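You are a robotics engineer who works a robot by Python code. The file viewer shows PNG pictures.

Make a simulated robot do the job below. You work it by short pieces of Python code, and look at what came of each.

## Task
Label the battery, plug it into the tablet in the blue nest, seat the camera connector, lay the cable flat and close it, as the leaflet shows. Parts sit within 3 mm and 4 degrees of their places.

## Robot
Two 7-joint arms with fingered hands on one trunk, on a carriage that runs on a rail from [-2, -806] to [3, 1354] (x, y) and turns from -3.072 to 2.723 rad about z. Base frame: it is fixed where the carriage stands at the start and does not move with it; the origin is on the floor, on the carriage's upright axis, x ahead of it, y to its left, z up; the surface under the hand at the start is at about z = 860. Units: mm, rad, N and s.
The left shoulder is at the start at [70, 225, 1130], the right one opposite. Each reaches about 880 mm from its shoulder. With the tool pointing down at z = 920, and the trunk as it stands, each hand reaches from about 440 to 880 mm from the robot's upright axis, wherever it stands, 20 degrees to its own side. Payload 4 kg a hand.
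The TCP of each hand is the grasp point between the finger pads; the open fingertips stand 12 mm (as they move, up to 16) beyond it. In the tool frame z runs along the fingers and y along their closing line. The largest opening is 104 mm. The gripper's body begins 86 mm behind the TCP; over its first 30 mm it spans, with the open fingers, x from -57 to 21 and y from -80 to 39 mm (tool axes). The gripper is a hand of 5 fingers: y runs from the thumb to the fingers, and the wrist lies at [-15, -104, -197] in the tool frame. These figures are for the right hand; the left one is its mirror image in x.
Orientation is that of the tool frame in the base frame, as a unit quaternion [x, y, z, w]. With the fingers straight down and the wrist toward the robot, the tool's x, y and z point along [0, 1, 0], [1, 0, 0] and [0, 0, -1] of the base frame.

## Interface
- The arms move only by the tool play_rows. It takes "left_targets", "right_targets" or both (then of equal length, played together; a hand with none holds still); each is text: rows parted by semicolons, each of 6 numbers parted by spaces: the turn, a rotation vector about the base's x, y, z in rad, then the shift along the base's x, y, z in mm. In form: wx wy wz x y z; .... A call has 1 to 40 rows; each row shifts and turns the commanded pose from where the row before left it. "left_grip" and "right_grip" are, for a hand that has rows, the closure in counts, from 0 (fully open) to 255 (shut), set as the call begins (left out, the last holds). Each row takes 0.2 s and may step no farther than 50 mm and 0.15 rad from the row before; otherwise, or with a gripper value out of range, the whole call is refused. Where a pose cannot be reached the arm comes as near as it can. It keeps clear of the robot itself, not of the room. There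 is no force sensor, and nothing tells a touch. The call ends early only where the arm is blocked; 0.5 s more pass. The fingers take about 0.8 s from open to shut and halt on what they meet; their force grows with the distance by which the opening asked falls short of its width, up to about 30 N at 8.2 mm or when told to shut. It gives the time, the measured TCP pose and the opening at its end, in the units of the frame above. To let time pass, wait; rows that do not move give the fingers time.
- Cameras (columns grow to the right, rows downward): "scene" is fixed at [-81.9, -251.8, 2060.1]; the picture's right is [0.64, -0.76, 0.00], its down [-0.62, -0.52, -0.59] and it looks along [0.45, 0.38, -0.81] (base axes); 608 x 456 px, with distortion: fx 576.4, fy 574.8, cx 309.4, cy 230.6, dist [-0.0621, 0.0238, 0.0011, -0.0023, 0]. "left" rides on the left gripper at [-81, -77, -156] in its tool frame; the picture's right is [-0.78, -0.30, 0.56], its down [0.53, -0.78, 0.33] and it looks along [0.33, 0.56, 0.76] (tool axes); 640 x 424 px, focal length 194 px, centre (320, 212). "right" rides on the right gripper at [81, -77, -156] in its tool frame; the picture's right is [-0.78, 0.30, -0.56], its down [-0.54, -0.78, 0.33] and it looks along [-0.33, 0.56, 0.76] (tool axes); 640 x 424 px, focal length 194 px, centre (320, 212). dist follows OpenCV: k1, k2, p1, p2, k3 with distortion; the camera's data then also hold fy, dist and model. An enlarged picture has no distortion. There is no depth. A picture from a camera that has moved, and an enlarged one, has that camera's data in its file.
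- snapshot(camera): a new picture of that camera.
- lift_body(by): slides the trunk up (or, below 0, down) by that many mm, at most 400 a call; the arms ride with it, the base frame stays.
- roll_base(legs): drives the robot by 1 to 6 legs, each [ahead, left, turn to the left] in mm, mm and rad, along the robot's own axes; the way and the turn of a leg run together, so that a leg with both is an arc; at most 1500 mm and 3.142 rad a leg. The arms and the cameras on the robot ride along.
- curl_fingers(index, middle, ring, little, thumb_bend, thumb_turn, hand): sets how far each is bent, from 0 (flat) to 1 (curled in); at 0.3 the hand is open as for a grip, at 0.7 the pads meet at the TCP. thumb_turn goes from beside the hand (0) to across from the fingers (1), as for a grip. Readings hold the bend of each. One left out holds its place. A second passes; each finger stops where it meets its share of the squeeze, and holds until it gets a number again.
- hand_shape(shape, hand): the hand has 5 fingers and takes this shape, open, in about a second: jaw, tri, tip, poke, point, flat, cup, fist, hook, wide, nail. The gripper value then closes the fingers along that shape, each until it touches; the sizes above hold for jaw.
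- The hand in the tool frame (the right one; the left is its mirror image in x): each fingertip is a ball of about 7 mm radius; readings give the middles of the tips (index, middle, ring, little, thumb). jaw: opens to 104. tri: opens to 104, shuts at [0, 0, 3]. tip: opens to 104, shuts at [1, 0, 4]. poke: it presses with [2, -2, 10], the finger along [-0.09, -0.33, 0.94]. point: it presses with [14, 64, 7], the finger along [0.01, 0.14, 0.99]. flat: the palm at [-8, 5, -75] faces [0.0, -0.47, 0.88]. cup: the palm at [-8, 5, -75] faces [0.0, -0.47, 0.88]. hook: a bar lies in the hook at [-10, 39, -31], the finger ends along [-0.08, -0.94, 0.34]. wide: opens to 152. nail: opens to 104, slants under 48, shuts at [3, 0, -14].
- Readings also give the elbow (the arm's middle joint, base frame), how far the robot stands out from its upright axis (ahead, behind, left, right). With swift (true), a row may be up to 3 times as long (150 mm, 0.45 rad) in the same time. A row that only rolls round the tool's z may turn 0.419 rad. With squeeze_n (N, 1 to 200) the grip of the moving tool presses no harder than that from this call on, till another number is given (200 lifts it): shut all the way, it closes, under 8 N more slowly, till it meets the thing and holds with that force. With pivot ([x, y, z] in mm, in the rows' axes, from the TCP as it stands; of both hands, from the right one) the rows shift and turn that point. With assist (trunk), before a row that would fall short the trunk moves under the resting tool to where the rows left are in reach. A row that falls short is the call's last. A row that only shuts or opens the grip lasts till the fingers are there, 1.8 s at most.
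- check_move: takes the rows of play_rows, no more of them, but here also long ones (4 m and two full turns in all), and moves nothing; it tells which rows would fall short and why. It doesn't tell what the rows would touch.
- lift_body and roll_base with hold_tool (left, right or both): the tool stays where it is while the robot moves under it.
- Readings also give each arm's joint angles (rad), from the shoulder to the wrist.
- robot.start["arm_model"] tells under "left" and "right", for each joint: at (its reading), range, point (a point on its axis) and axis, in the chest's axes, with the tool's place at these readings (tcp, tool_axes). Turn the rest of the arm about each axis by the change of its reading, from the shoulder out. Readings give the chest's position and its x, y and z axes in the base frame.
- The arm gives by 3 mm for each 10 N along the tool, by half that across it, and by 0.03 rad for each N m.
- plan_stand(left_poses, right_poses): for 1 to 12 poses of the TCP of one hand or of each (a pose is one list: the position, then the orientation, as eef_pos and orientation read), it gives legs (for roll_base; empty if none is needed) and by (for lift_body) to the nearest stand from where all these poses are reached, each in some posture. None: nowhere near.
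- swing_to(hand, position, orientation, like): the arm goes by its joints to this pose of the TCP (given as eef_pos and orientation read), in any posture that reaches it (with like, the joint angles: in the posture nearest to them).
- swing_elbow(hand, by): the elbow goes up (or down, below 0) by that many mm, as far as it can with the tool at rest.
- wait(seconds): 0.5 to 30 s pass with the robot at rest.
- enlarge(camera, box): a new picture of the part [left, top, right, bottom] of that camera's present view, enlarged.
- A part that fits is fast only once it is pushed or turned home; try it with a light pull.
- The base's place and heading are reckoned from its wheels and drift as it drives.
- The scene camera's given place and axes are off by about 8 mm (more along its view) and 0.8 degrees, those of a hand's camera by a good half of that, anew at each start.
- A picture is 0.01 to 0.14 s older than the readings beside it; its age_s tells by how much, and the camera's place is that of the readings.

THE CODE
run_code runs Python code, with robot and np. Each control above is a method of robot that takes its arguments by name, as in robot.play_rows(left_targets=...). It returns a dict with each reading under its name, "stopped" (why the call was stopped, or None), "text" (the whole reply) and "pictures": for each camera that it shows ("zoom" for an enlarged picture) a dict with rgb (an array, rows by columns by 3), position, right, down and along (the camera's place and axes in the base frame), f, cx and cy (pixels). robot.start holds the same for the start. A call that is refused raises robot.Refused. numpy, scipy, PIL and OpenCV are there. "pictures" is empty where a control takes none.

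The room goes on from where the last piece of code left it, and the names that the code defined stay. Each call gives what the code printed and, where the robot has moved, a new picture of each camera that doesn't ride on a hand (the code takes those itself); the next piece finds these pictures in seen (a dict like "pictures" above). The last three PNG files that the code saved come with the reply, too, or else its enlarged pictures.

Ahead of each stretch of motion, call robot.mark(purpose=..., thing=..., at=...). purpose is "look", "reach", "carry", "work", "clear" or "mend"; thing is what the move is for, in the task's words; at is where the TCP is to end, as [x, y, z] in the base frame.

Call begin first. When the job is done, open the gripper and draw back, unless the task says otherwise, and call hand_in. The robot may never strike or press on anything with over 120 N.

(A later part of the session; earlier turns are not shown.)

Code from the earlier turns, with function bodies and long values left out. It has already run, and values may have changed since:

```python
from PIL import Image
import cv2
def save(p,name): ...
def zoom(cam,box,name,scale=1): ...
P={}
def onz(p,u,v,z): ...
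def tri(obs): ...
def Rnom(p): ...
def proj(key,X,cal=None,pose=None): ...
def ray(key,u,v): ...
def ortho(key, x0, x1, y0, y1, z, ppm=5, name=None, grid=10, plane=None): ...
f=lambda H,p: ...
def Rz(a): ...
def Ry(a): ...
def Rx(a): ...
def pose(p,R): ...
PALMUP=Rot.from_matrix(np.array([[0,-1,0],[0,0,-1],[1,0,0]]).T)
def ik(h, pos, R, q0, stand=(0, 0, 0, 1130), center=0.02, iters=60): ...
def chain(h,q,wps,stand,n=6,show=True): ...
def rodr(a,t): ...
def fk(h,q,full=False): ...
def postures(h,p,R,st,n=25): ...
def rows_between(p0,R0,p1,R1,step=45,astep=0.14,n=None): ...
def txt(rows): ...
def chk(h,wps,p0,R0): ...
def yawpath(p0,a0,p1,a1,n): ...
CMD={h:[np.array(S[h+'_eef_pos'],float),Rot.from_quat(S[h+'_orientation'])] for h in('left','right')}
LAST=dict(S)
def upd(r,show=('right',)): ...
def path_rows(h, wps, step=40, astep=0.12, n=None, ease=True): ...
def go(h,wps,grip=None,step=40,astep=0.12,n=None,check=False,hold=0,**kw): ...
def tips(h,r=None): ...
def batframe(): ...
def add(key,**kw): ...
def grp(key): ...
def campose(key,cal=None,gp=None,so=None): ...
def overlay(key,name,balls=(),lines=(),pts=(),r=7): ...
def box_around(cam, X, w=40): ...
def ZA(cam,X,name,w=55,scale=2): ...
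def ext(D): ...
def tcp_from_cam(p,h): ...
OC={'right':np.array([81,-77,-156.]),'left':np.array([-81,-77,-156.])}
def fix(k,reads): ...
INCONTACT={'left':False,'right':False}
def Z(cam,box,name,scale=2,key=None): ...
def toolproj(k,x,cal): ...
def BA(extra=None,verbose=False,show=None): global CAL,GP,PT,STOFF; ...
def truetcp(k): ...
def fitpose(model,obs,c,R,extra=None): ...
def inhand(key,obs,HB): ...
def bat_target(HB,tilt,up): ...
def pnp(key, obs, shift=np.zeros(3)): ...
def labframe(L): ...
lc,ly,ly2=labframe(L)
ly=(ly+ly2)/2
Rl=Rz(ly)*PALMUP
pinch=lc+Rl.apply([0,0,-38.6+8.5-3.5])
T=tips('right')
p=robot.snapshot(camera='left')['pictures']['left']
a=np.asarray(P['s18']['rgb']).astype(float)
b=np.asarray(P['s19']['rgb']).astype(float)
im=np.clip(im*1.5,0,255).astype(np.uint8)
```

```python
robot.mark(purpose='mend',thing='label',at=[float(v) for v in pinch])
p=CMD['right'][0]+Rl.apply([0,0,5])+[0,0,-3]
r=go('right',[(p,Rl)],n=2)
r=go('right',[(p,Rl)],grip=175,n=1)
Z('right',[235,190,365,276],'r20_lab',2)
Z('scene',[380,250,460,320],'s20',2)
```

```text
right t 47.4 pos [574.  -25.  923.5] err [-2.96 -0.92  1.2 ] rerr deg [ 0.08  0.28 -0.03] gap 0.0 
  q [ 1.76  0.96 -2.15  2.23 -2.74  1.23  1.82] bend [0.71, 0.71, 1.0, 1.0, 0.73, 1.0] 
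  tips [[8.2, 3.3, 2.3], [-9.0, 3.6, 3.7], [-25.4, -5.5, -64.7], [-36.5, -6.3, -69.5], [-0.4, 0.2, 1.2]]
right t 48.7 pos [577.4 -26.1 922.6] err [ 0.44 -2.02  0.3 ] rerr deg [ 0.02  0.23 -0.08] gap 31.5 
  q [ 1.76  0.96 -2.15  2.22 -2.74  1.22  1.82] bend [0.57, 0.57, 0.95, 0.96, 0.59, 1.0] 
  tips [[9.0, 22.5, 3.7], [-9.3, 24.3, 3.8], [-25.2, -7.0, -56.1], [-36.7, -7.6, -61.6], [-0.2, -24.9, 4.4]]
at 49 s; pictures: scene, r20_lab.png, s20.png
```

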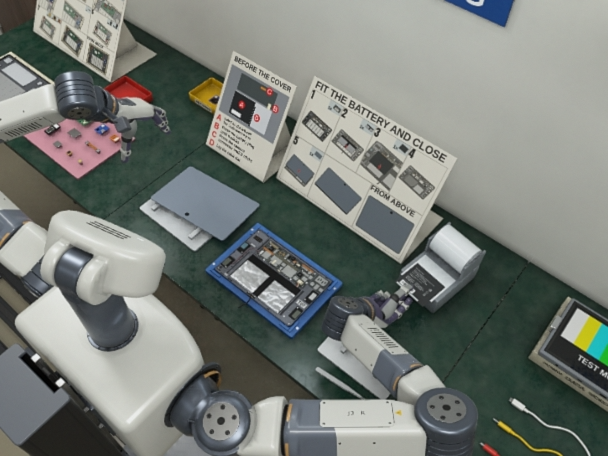

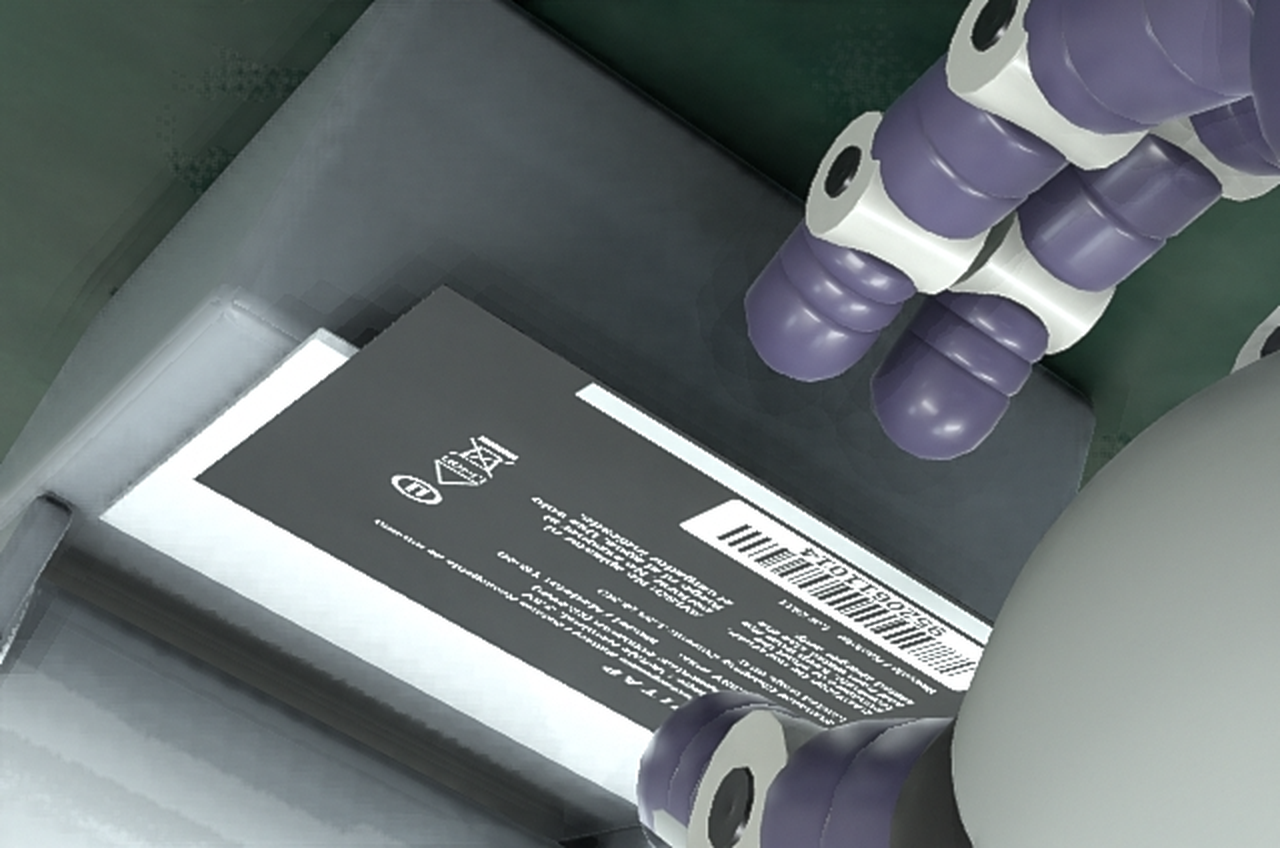

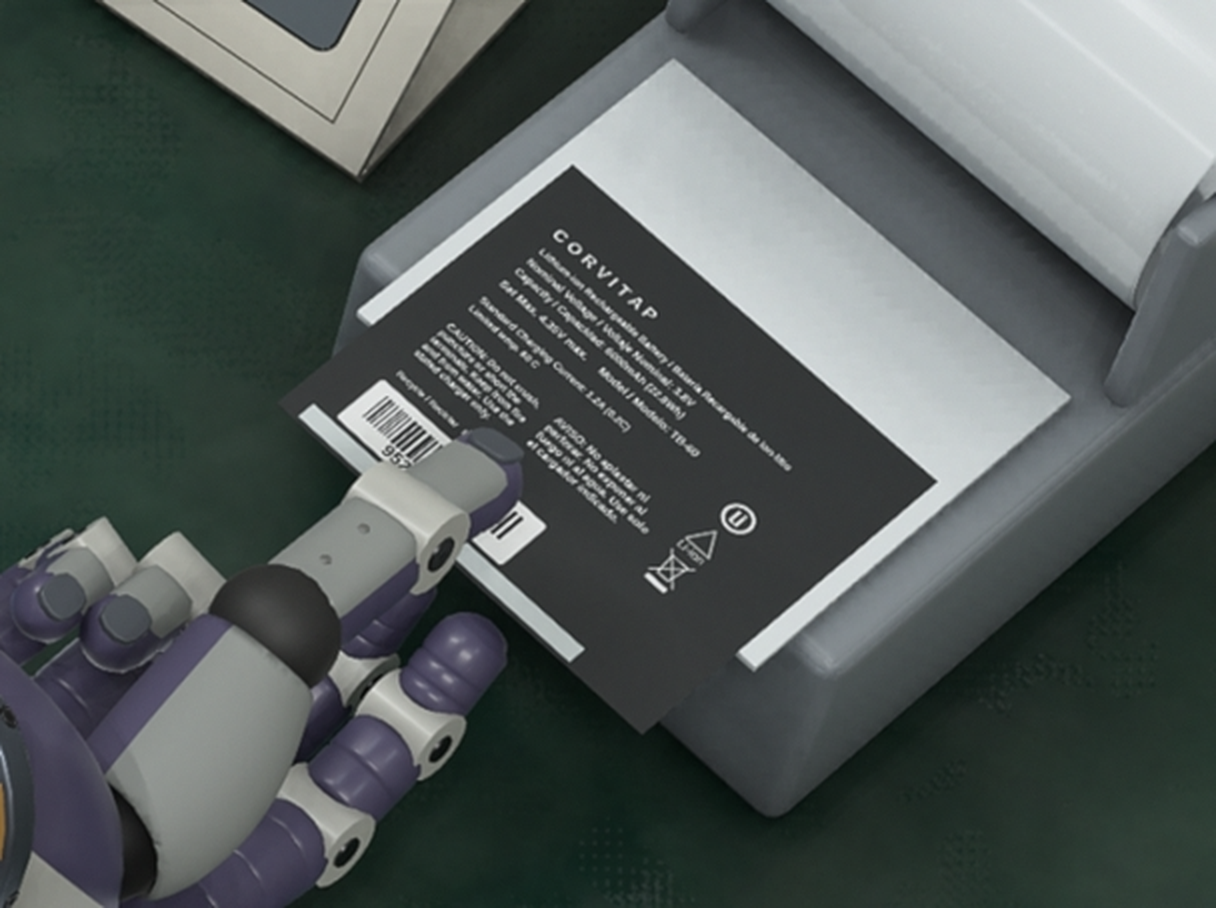

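```python
OFF=np.array([0.1,-1.6,1.2])
pinch=lc+Rl.apply([0,0,-38.6+11.5-3.5]);pinch[2]=918.4
r=go('right',[(pinch-OFF,Rl)],step=7)
r=go('right',[(pinch-OFF,Rl)],grip=255,n=1,squeeze_n=7)
INCONTACT['right']=True
Z('right',[235,190,365,276],'r21_lab',2)
Z('scene',[380,250,460,320],'s21',2)
```

```text
right t 49.8 pos [592.1 -28.1 918.9] err [ 1.27 -0.98  1.7 ] rerr deg [ 0.02  0.23 -0.08] gap 31.6 
  q [ 1.75  0.95 -2.14  2.17 -2.74  1.19  1.81] bend [0.57, 0.57, 0.95, 0.96, 0.59, 1.0] 
  tips [[9.0, 22.5, 3.7], [-9.3, 24.3, 3.8], [-25.1, -6.6, -55.0], [-36.7, -7.6, -61.6], [-0.2, -24.9, 4.4]]
right t 51.8 pos [591.7 -28.1 918.6] err [ 0.87 -0.98  1.4 ] rerr deg [ 0.02  0.23 -0.08] gap 0.0 
  q [ 1.75  0.95 -2.14  2.17 -2.74  1.19  1.81] bend [0.7, 0.71, 0.97, 0.98, 0.69, 1.0] 
  tips [[9.2, 2.8, 4.0], [-8.7, 3.4, 3.1], [-24.4, -7.5, -58.1], [-35.8, -8.4, -64.5], [0.5, -8.7, 3.3]]
at 52 s; pictures: scene, r21_lab.png, s21.png
```

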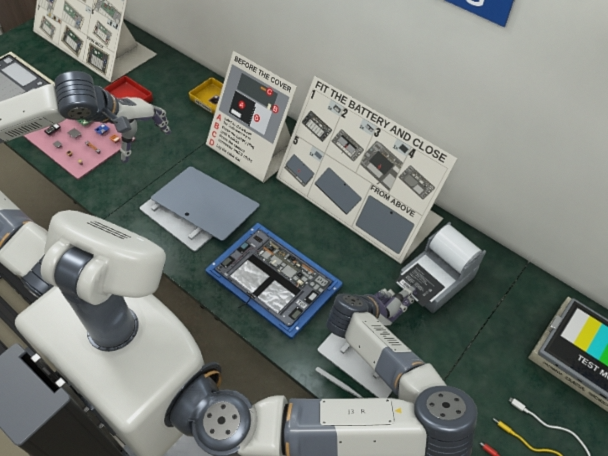

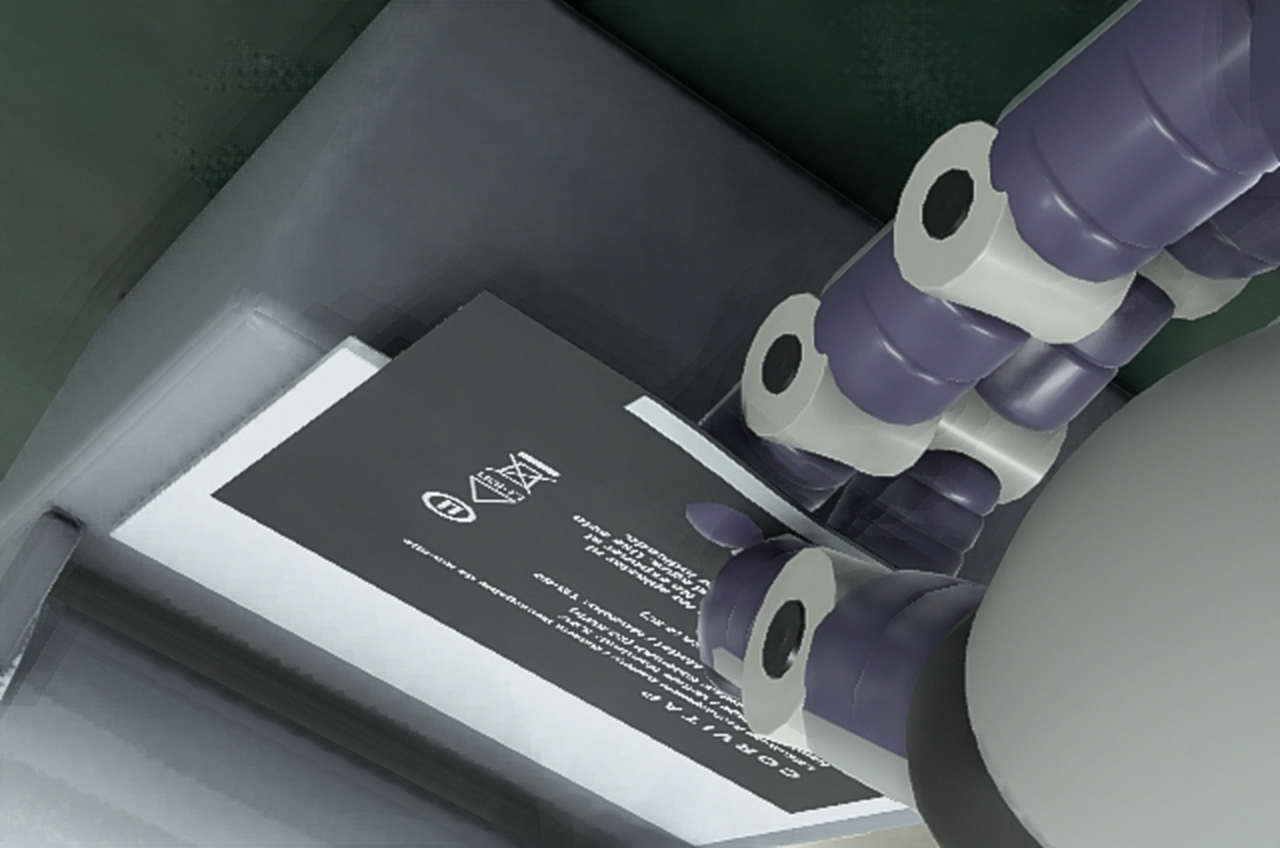

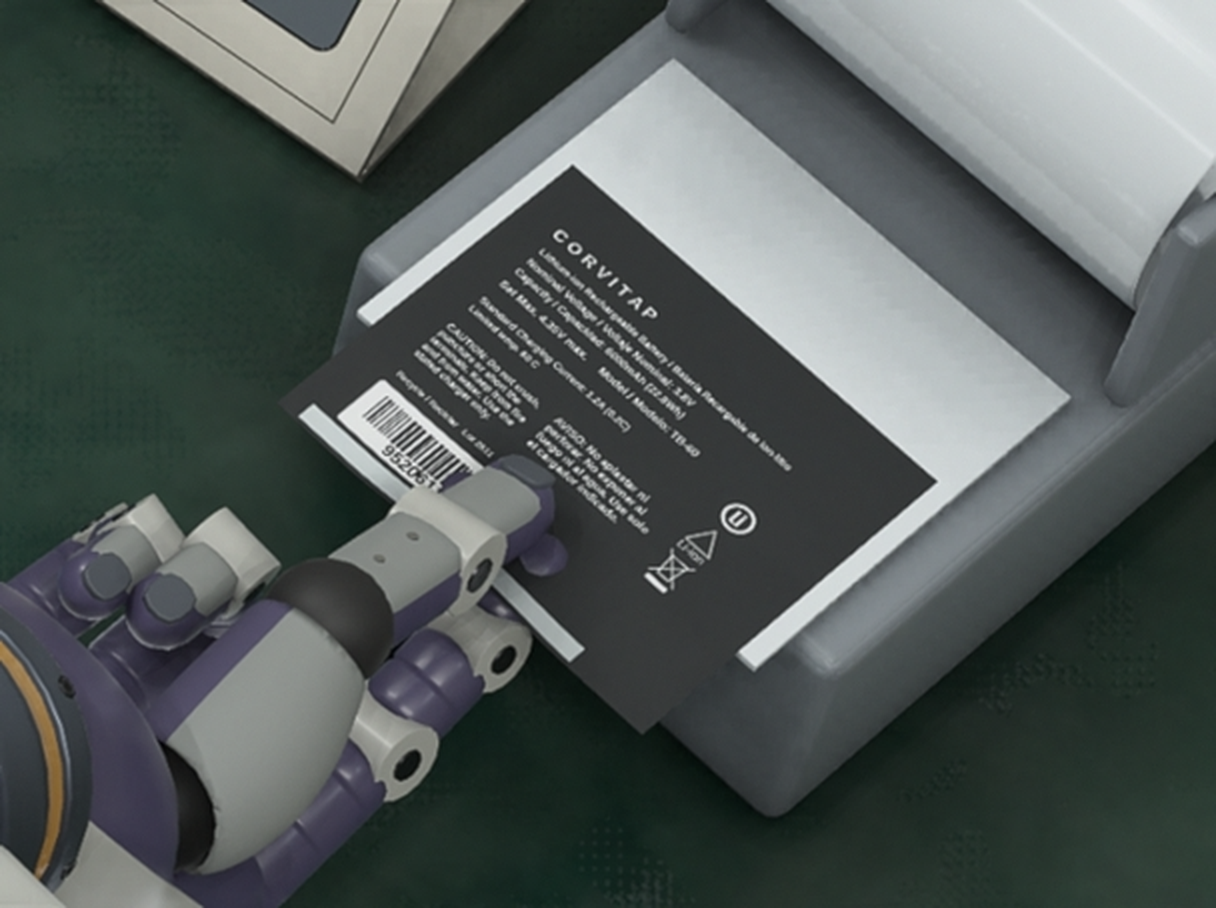

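```python
robot.mark(purpose='work',thing='label',at=[610,-32,975])
hinge=lc+Rl.apply([0,0,-12.9]);hinge[2]=918.8
PIN=np.array([0,-2.8,3.5]);inw=Rl.apply([0,0,1]);up=np.array([0,0,1.])
cur=CMD['right'][0]+OFF+Rl.apply(PIN);r0=np.linalg.norm((cur-hinge)-Rl.apply([1,0,0])*((cur-hinge)@Rl.apply([1,0,0])));print(r0)
def peelpose(th,pt):
    R=Rz(ly)*Ry(th)*PALMUP;return pt-R.apply(PIN)-OFF,R
wps=[]
for th,ph,ex in ((12,18,0.2),(24,28,0.6),(36,39,1.0),(48,50,1.8)):
    wps.append(peelpose(th,hinge+(r0+ex)*(-inw*np.cos(np.radians(ph))+up*np.sin(np.radians(ph)))))
go('right',wps,check=True,step=5,astep=0.09)
r=go('right',wps,step=5,astep=0.09)
ZA('right',lc+[-10,0,5],'r22_lab',70)
Z('scene',[380,245,460,315],'s22',2)
```

```text
14.401388821915843
11 rows: every row is in reach
right fingertips at the last pose, as now bent (base frame): [[593.0, -38.0, 927.0], [595.0, -20.0, 928.0], [565.0, 1.0, 980.0], [563.0, 12.0, 985.0], [602.0, -30.0, 936.0]]
right t 54.5 pos [594.9 -29.3 932.6] err [ 1.25 -1.72  1.86] rerr deg [ 0.3   0.43 -0.08] gap 0.0 
  q [ 1.94  0.8  -2.03  1.67 -1.4   1.32  0.96] bend [0.7, 0.71, 1.0, 1.0, 0.69, 1.0] 
  tips [[9.2, 1.5, 4.1], [-8.7, 3.4, 3.1], [-24.3, -4.0, -66.5], [-37.1, -5.8, -70.6], [0.5, -8.7, 3.3]]
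at 55 s; pictures: scene, r22_lab.png, s22.png
```

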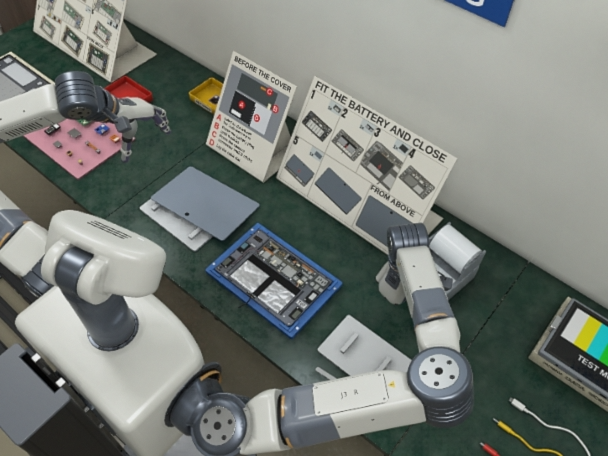

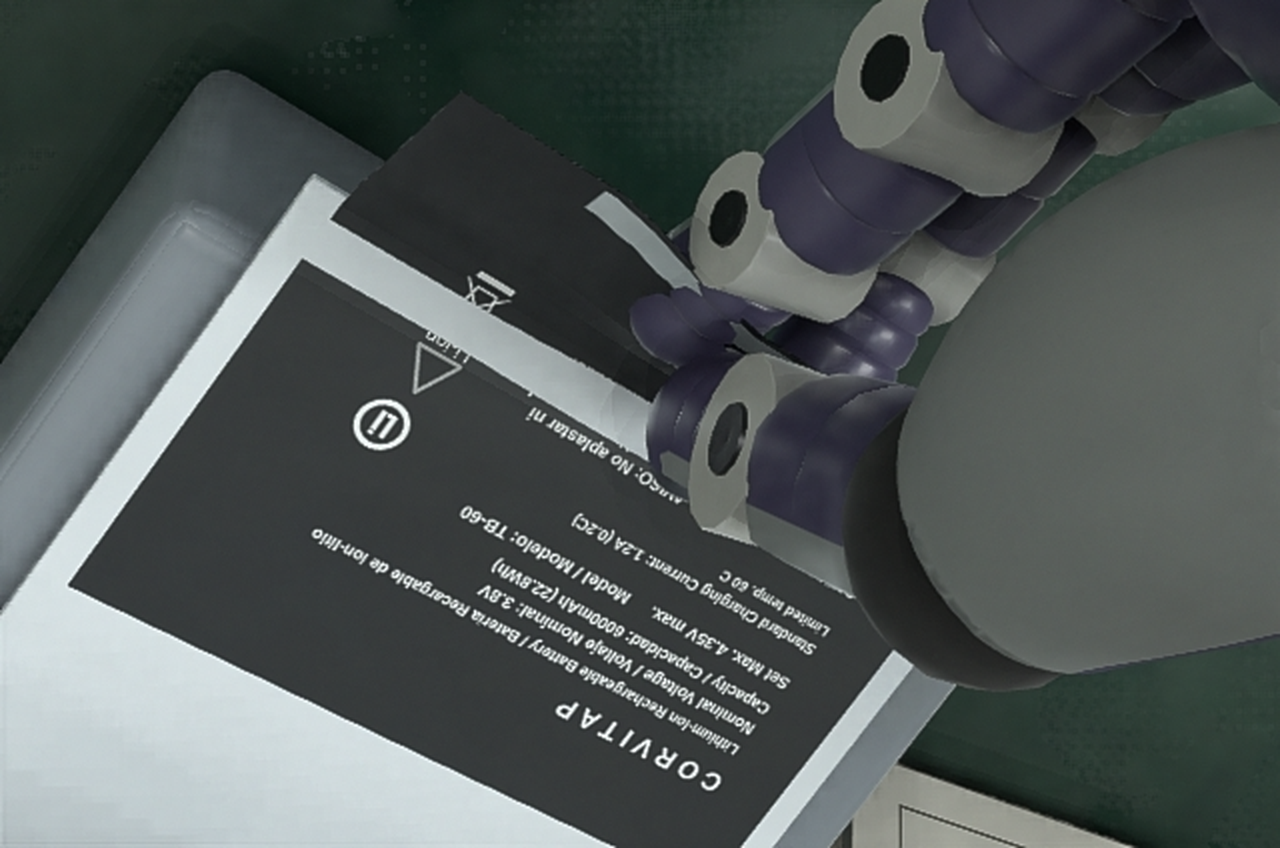

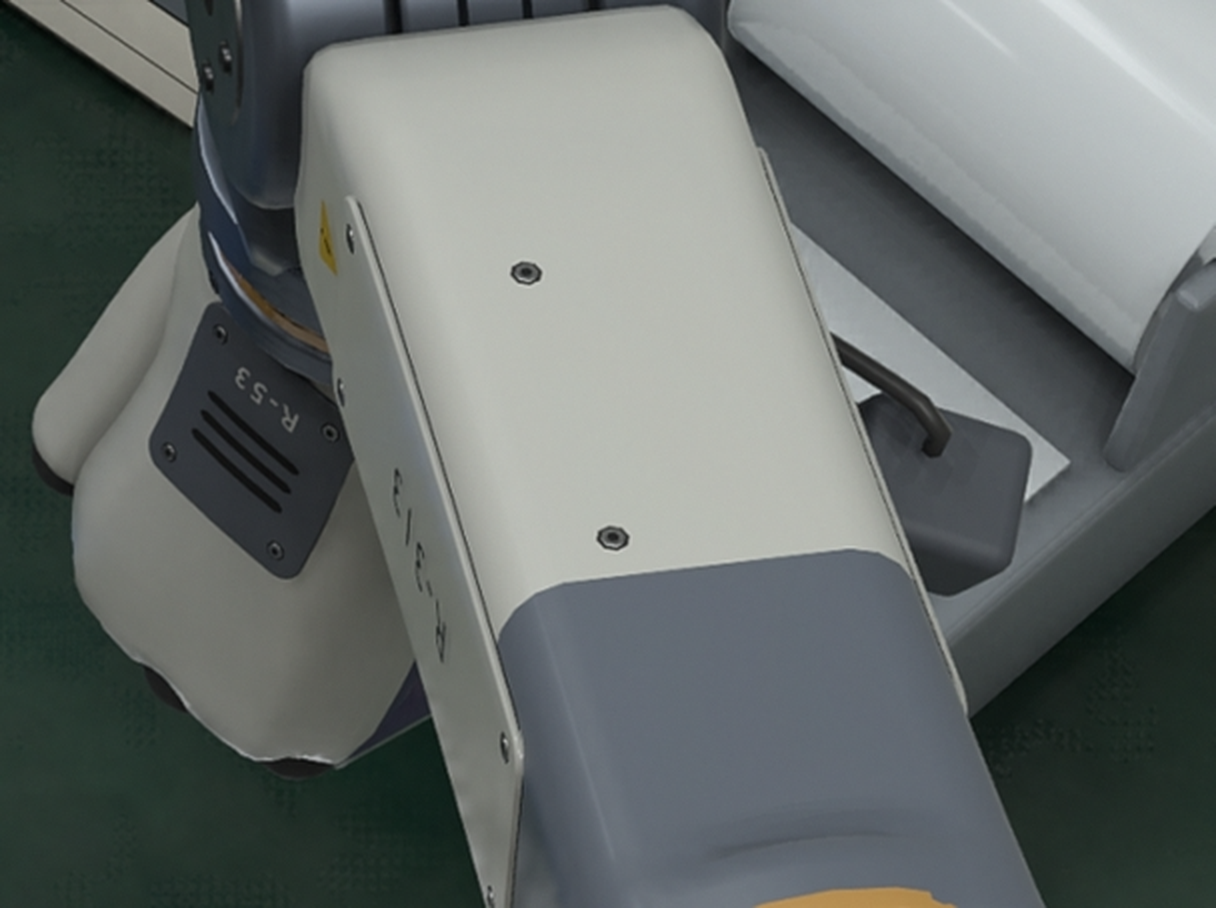

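```python
ptp=hinge+(r0+1.8)*(-inw*np.cos(np.radians(50))+up*np.sin(np.radians(50)))
ptp=ptp+up*8+inw*2.5
r=go('right',[peelpose(55,ptp)],n=5)
ZA('right',lc+[-10,0,10],'r23_lab',75)
```

```text
right t 55.9 pos [597.6 -29.3 937.7] err [ 1.36 -1.3  -1.57] rerr deg [0.19 0.33 0.07] gap 0.0 
  q [ 1.92  0.75 -2.    1.54 -1.27  1.42  0.87] bend [0.68, 0.71, 1.0, 1.0, 0.69, 1.0] 
  tips [[8.7, 4.0, 5.3], [-8.2, 3.7, 3.7], [-24.3, -4.0, -66.5], [-37.1, -5.8, -70.6], [0.9, -7.6, 2.2]]
at 56 s; pictures: scene, r23_lab.png
```

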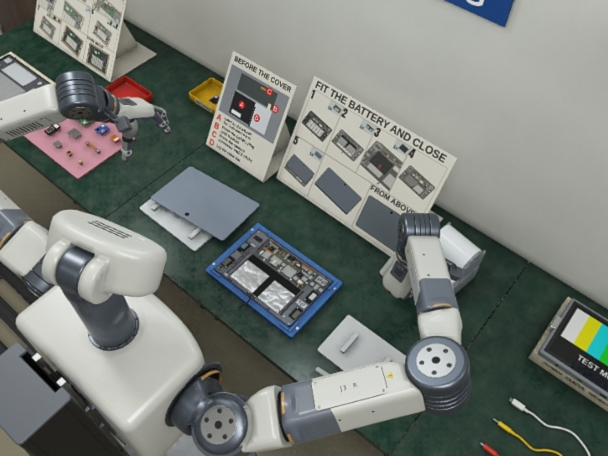

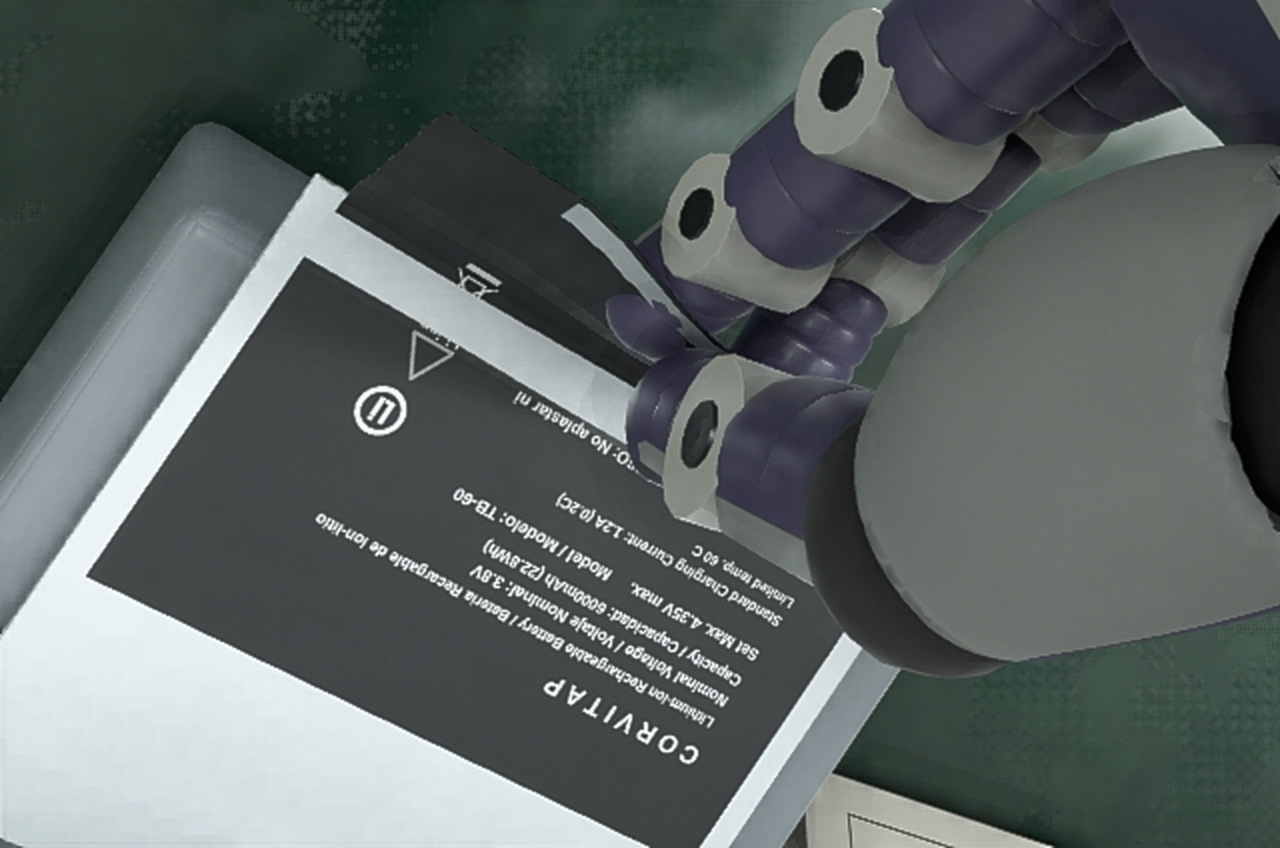

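```python
ZA('right',[604,-70,922],'r23z',27)
ZA('right',[598,-40,930],'r23y',30)
print(onz('r22_lab',69,585,919.3),onz('r22_lab',381,423,919.3),PT['labFR'],PT['Li'])
print(onz('r23_lab',87,576,919.3),onz('r23_lab',380,410,919.3))
for k,uvs in (('r22_lab',[(315,174),(302,260),(331,216)]),('r23_lab',[(317,174),(304,257),(336,210)])):
    print([Rl.inv().apply(onz(k,u,v,919)-lc).round(1) for u,v in uvs])
Z('scene',[370,255,450,315],'s23',2)
```

```text
[653.08 -83.08 919.3 ] [623.35 -60.26 919.3 ] [652.27 -83.18 919.37] [623.03 -60.14 919.27]
[652.61 -83.5  919.3 ] [622.91 -60.58 919.3 ]
[array([ 47.8,   0.3, -14. ]), array([43.6,  0.3, -5.1]), array([ 43.8,   0.3, -10.9])]
[array([ 48.3,   0.3, -14.2]), array([44.1,  0.3, -5.1]), array([ 44.1,   0.3, -11.7])]
at 56 s; pictures: r23z.png, r23y.png, s23.png
```

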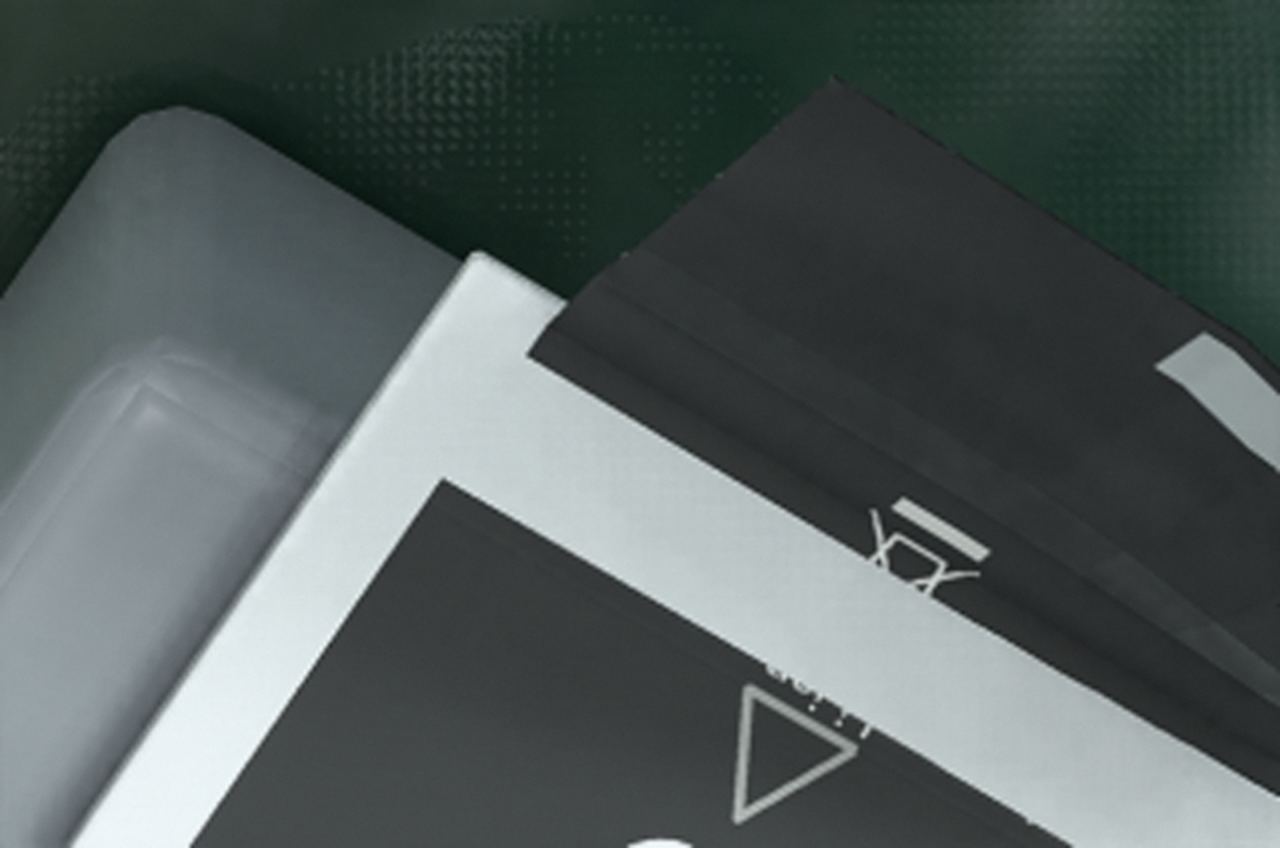

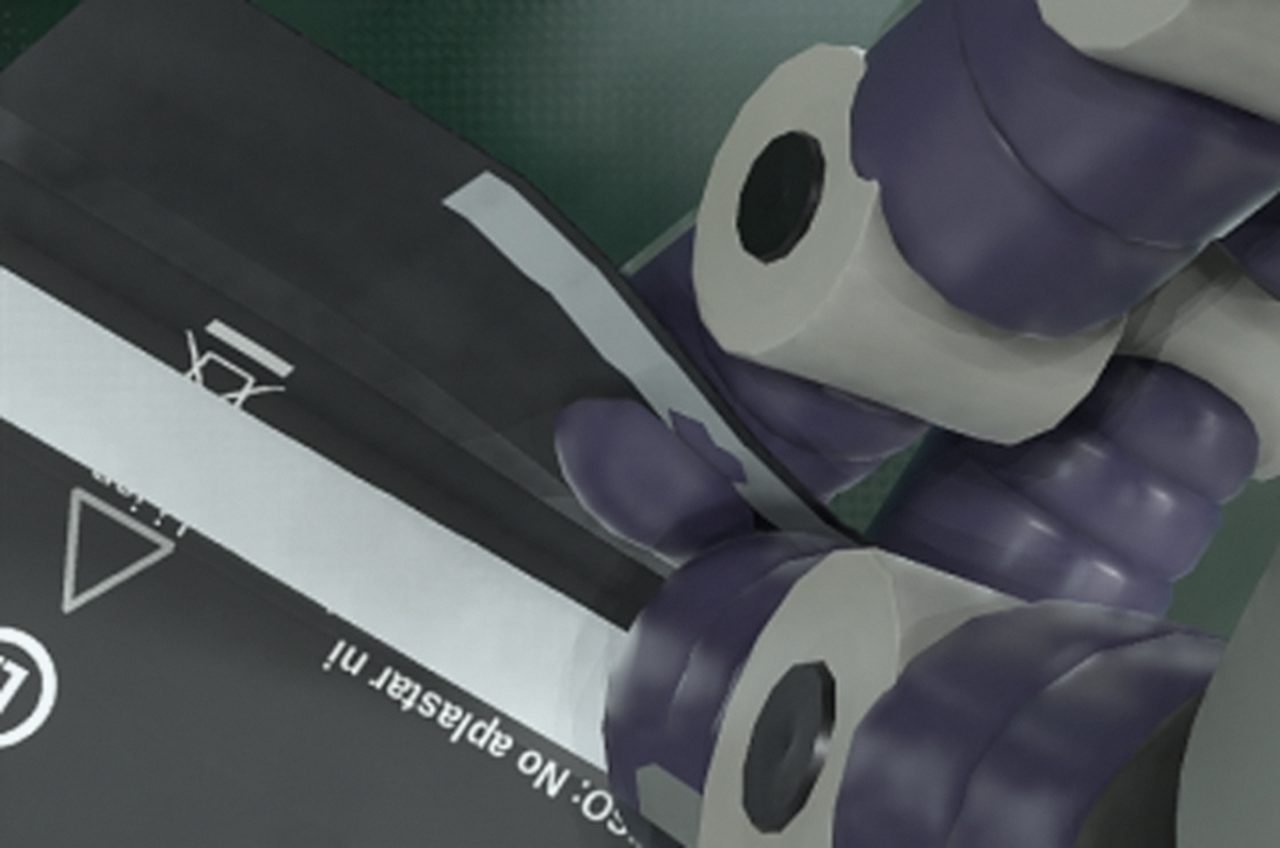

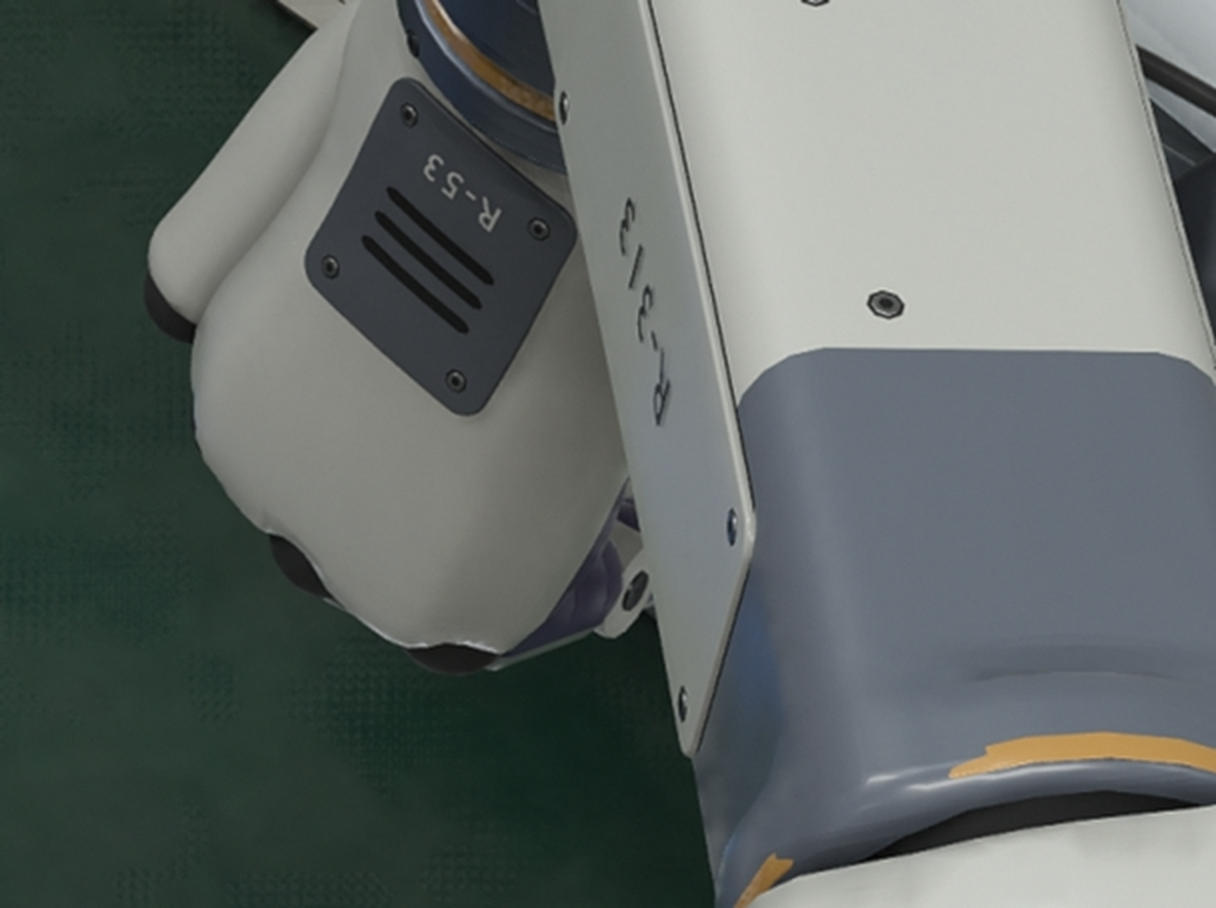

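```python
PT['nlabFR']=PT['labFR'];PT['nLi']=PT['Li']
PT['nlinNR']=onz('s17',718,621,919.0);PT['nlinFR']=onz('s17',966,410,919.0)
for k,o in (('r22_lab',dict(nlabFR=(69,585),nLi=(381,423))),('r23_lab',dict(nlabFR=(87,576),nLi=(380,410)))):
    pnp(k,o);t,Rt=truetcp(k);print(k,t,P[k]['pos0']-P[k]['Rt']@OC['right'])
print(t-CMD['right'][0])
hinge=lc+Rl.apply([0,0,-12]);hinge[2]=918.8
Tt=Rt.apply(LAST['right_fingertips'])+t;print(Rl.inv().apply(Tt[[0,1,4]]-hinge))
P['right0']['scale']=2;P['left0']['scale']=2
print('leaflet top right',tri([('right0',604,170),('s_p4',1216+10,272)])[0])
Z('scene',[400,130,500,290],'s_lf',1.5)
print('leaflet bottom right',tri([('r_lab',262,317),('s17',413,238)])[0],'roll',tri([('r_lab',626,80),('r1_lab',630,72)])[0])
```

```text
r22_lab pnp px [1.6 1.6] [-0.19  0.11 -0.39]
r22_lab [594.26 -28.63 931.63] [594.09 -28.21 931.47]
r23_lab pnp px [1.3 1.4] [ 0.16  0.42 -0.54]
r23_lab [597.66 -29.19 937.34] [597.43 -30.05 938.  ]
[ 1.42 -1.19 -1.94]
[[  8.06 -11.87 -12.19]
 [ -8.84 -13.42 -12.8 ]
 [  0.31 -21.03  -4.37]]
leaflet top right [ 737.07   28.76 1169.93]
leaflet bottom right [673.79  45.38 864.67] roll [762.83  -9.6  984.23]
at 56 s; pictures: s_lf.png
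```

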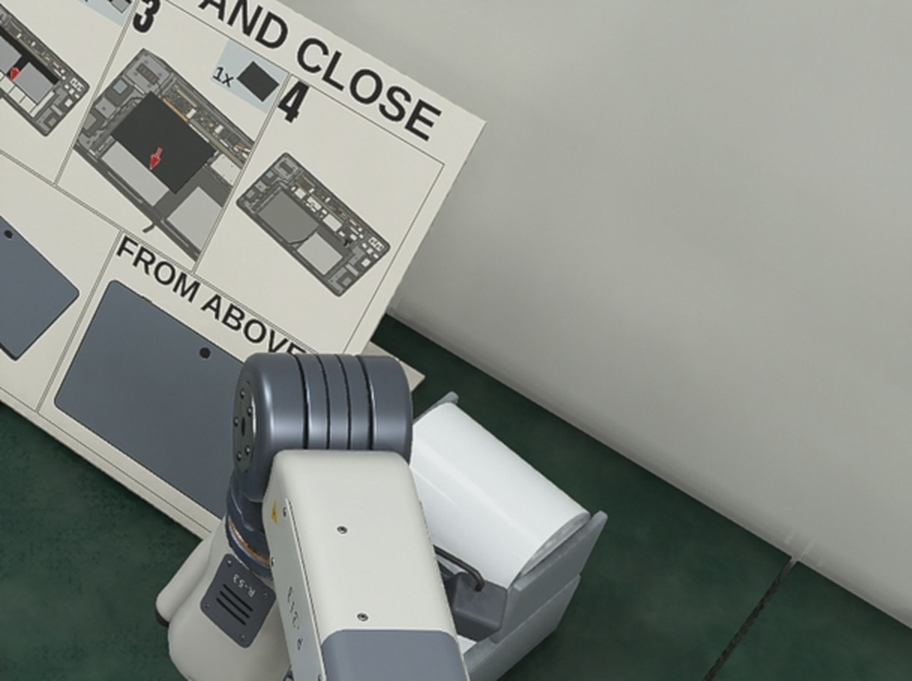

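```python
OFF=np.array([0.3,-1.3,1.2]);PIN=np.array([0,-2.0,3.4])
cur=CMD['right'][0]+OFF+CMD['right'][1].apply(PIN);d=Rl.inv().apply(cur-hinge);print(d,np.hypot(d[1],d[2]),np.degrees(np.arctan2(-d[1],-d[2])))
lat=Rl.apply([1,0,0])*d[0]
wps=[peelpose(th,hinge+lat+rr*(-inw*np.cos(np.radians(ph))+up*np.sin(np.radians(ph)))) for th,ph,rr in ((64,72,21.5),(73,81,21.5),(82,90,21.8))]
go('right',wps,check=True,step=5,astep=0.09)
r=go('right',wps,step=5,astep=0.09,grip=255,squeeze_n=14)
ZA('right',lc+[-5,0,10],'r24_lab',75)
```

```text
[ -0.33 -20.03  -9.38] 22.1200436678572 64.9172037849411
7 rows: every row is in reach
right fingertips at the last pose, as now bent (base frame): [[602.0, -40.0, 938.0], [605.0, -22.0, 939.0], [605.0, -6.0, 1010.0], [609.0, 6.0, 1015.0], [615.0, -34.0, 943.0]]
right t 57.6 pos [605.6 -30.2 941.5] err [-1.02 -0.52 -0.99] rerr deg [0.47 0.16 0.38] gap 0.0 
  q [ 1.77  0.47 -1.96  0.88 -0.98  1.9   0.54] bend [0.68, 0.71, 1.0, 1.0, 0.7, 1.0] 
  tips [[9.7, 3.0, 4.8], [-8.2, 3.7, 3.7], [-24.3, -4.0, -66.5], [-37.1, -5.8, -70.6], [1.1, -7.8, 1.8]]
at 58 s; pictures: scene, r24_lab.png
```

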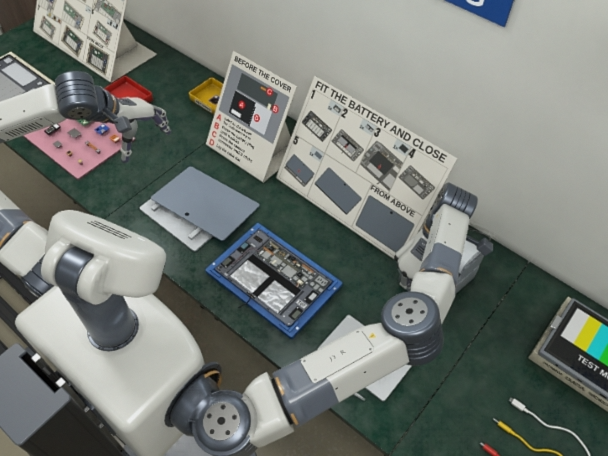

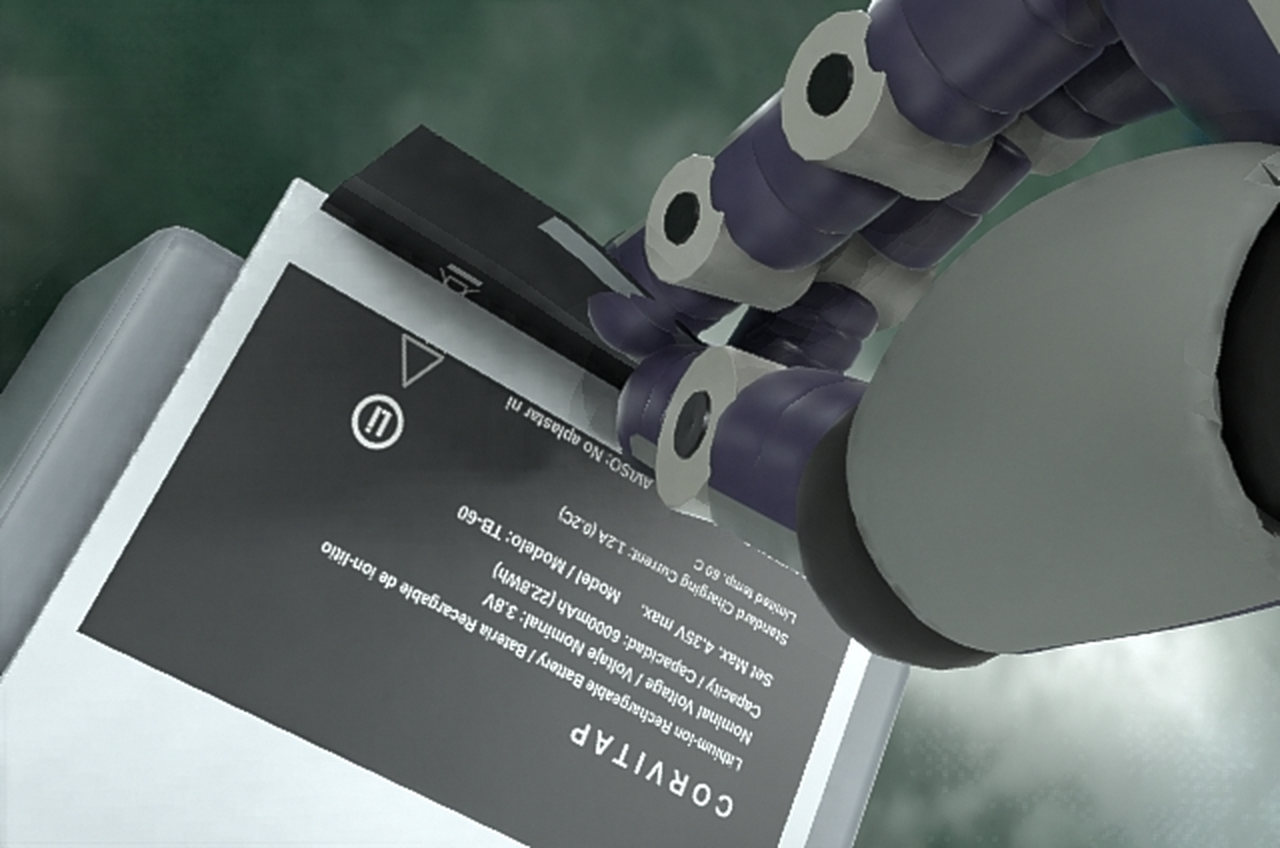

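```python
p,R=CMD['right']
rows=[np.zeros(6)]*2+path_rows('right',[(p+[0,0,4],R)],n=4)
r=robot.play_rows(right_targets=txt(rows),right_grip=255,squeeze_n=200);CMD['right']=[p+[0,0,4],R];upd(r)
ZA('right',lc+[-5,0,10],'r25_lab',75)
p=P['r25_lab'];print('cam tcp',p['pos0']-p['Rt']@OC['right']-CMD['right'][0])
```

```text
right t 59.2 pos [606.3 -31.8 945.1] err [-0.32 -2.12 -1.39] rerr deg [0.29 0.01 0.37] gap 0.0 
  q [ 1.77  0.47 -1.96  0.88 -0.98  1.9   0.54] bend [0.69, 0.71, 1.0, 1.0, 0.7, 1.0] 
  tips [[9.0, 2.7, 3.8], [-9.2, 2.2, 3.4], [-24.3, -4.0, -66.5], [-37.1, -5.8, -70.6], [0.9, -6.4, 1.4]]
cam tcp [ 1.06 -1.56 -3.33]
at 59 s; pictures: scene, r25_lab.png
```

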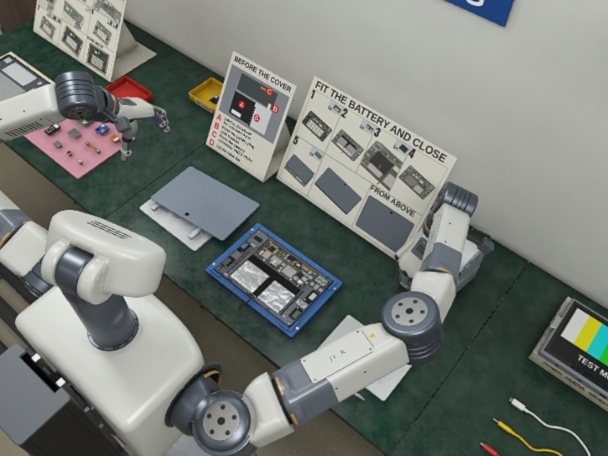

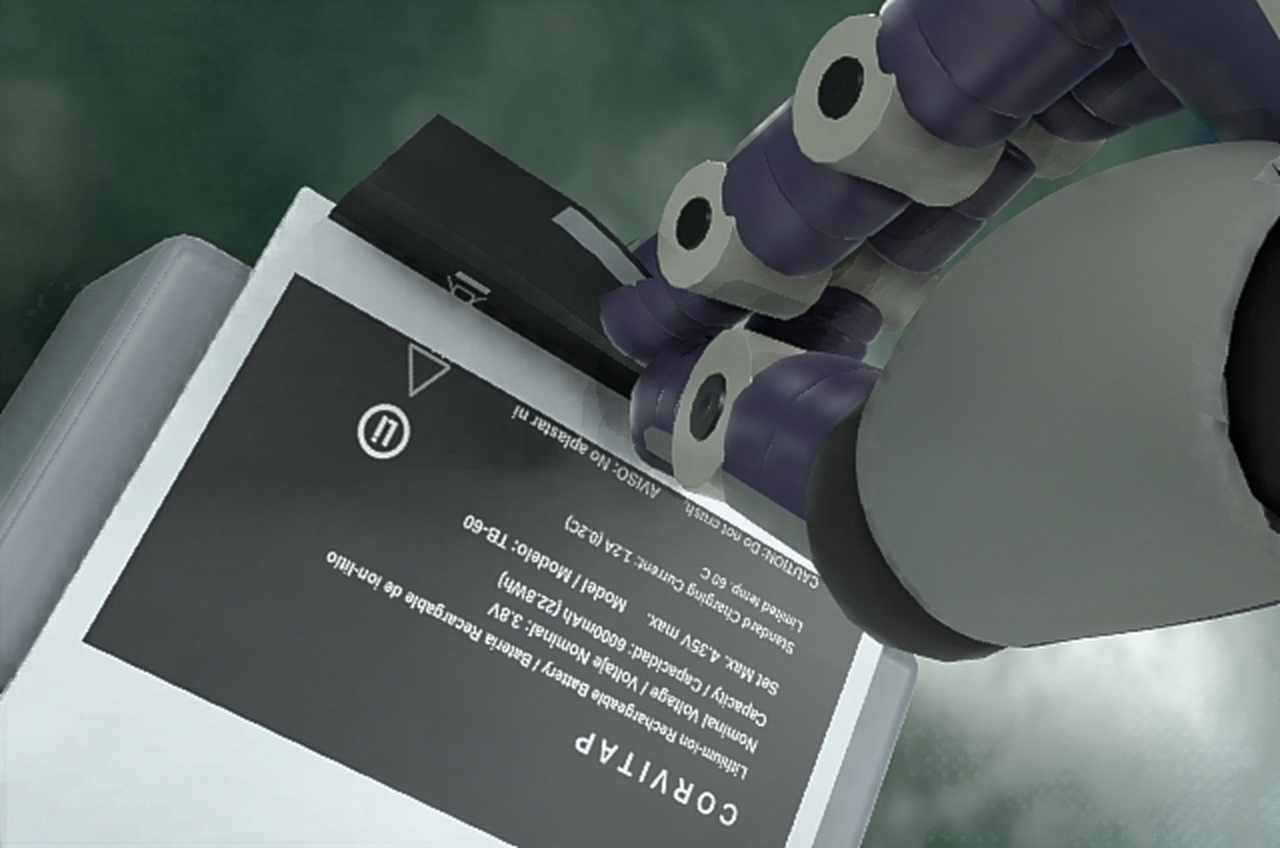

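```python
def rect(key,ppm=10,z=919.2):
    a=np.arange(-52,52,1/ppm);b=np.arange(45,-20,-1/ppm);A,B=np.meshgrid(a,b)
    X=lc+A[...,None]*Rl.apply([1,0,0])+B[...,None]*inw;X[...,2]=z
    uv=proj(key,X)/P[key]['scale']-.5
    return cv2.remap(np.asarray(P[key]['rgb']).astype(np.uint8),uv[...,0].astype(np.float32),uv[...,1].astype(np.float32),cv2.INTER_CUBIC)
A_=cv2.cvtColor(rect('r22_lab'),cv2.COLOR_RGB2GRAY).astype(np.float32);B_=cv2.cvtColor(rect('r25_lab'),cv2.COLOR_RGB2GRAY).astype(np.float32)
hp=lambda x:cv2.GaussianBlur(x,(0,0),2)-cv2.GaussianBlur(x,(0,0),12)
a,b=hp(A_),hp(B_)
for nm,(x0,y0,w,h) in dict(corv=(150,130,250,70),far_r=(560,200,250,60),li=(790,330,90,110),aviso=(520,440,220,60),mid=(420,370,250,60),left=(170,370,200,70),FRc=(900,30,110,80)).items():
    t=a[y0:y0+h,x0:x0+w];s=b[max(0,y0-25):y0+h+25,x0-25:x0+w+25];m=cv2.matchTemplate(s,t,cv2.TM_CCOEFF_NORMED);iy,ix=np.unravel_index(m.argmax(),m.shape);print(nm,ix-25,iy-25,m.max().round(2))
Image.fromarray(np.clip(np.stack([A_,B_,B_],-1),0,255).astype(np.uint8)).save('a.png')
ZA('right',[606,-40,938],'r25y',30)
```

```text
corv 0 -14 0.93
far_r 4 -14 0.99
li 5 -12 0.99
aviso 2 -11 0.89
mid 1 -11 0.98
left -2 -10 0.98
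FRc 7 -17 0.99
at 59 s; pictures: a.png, r25y.png
```

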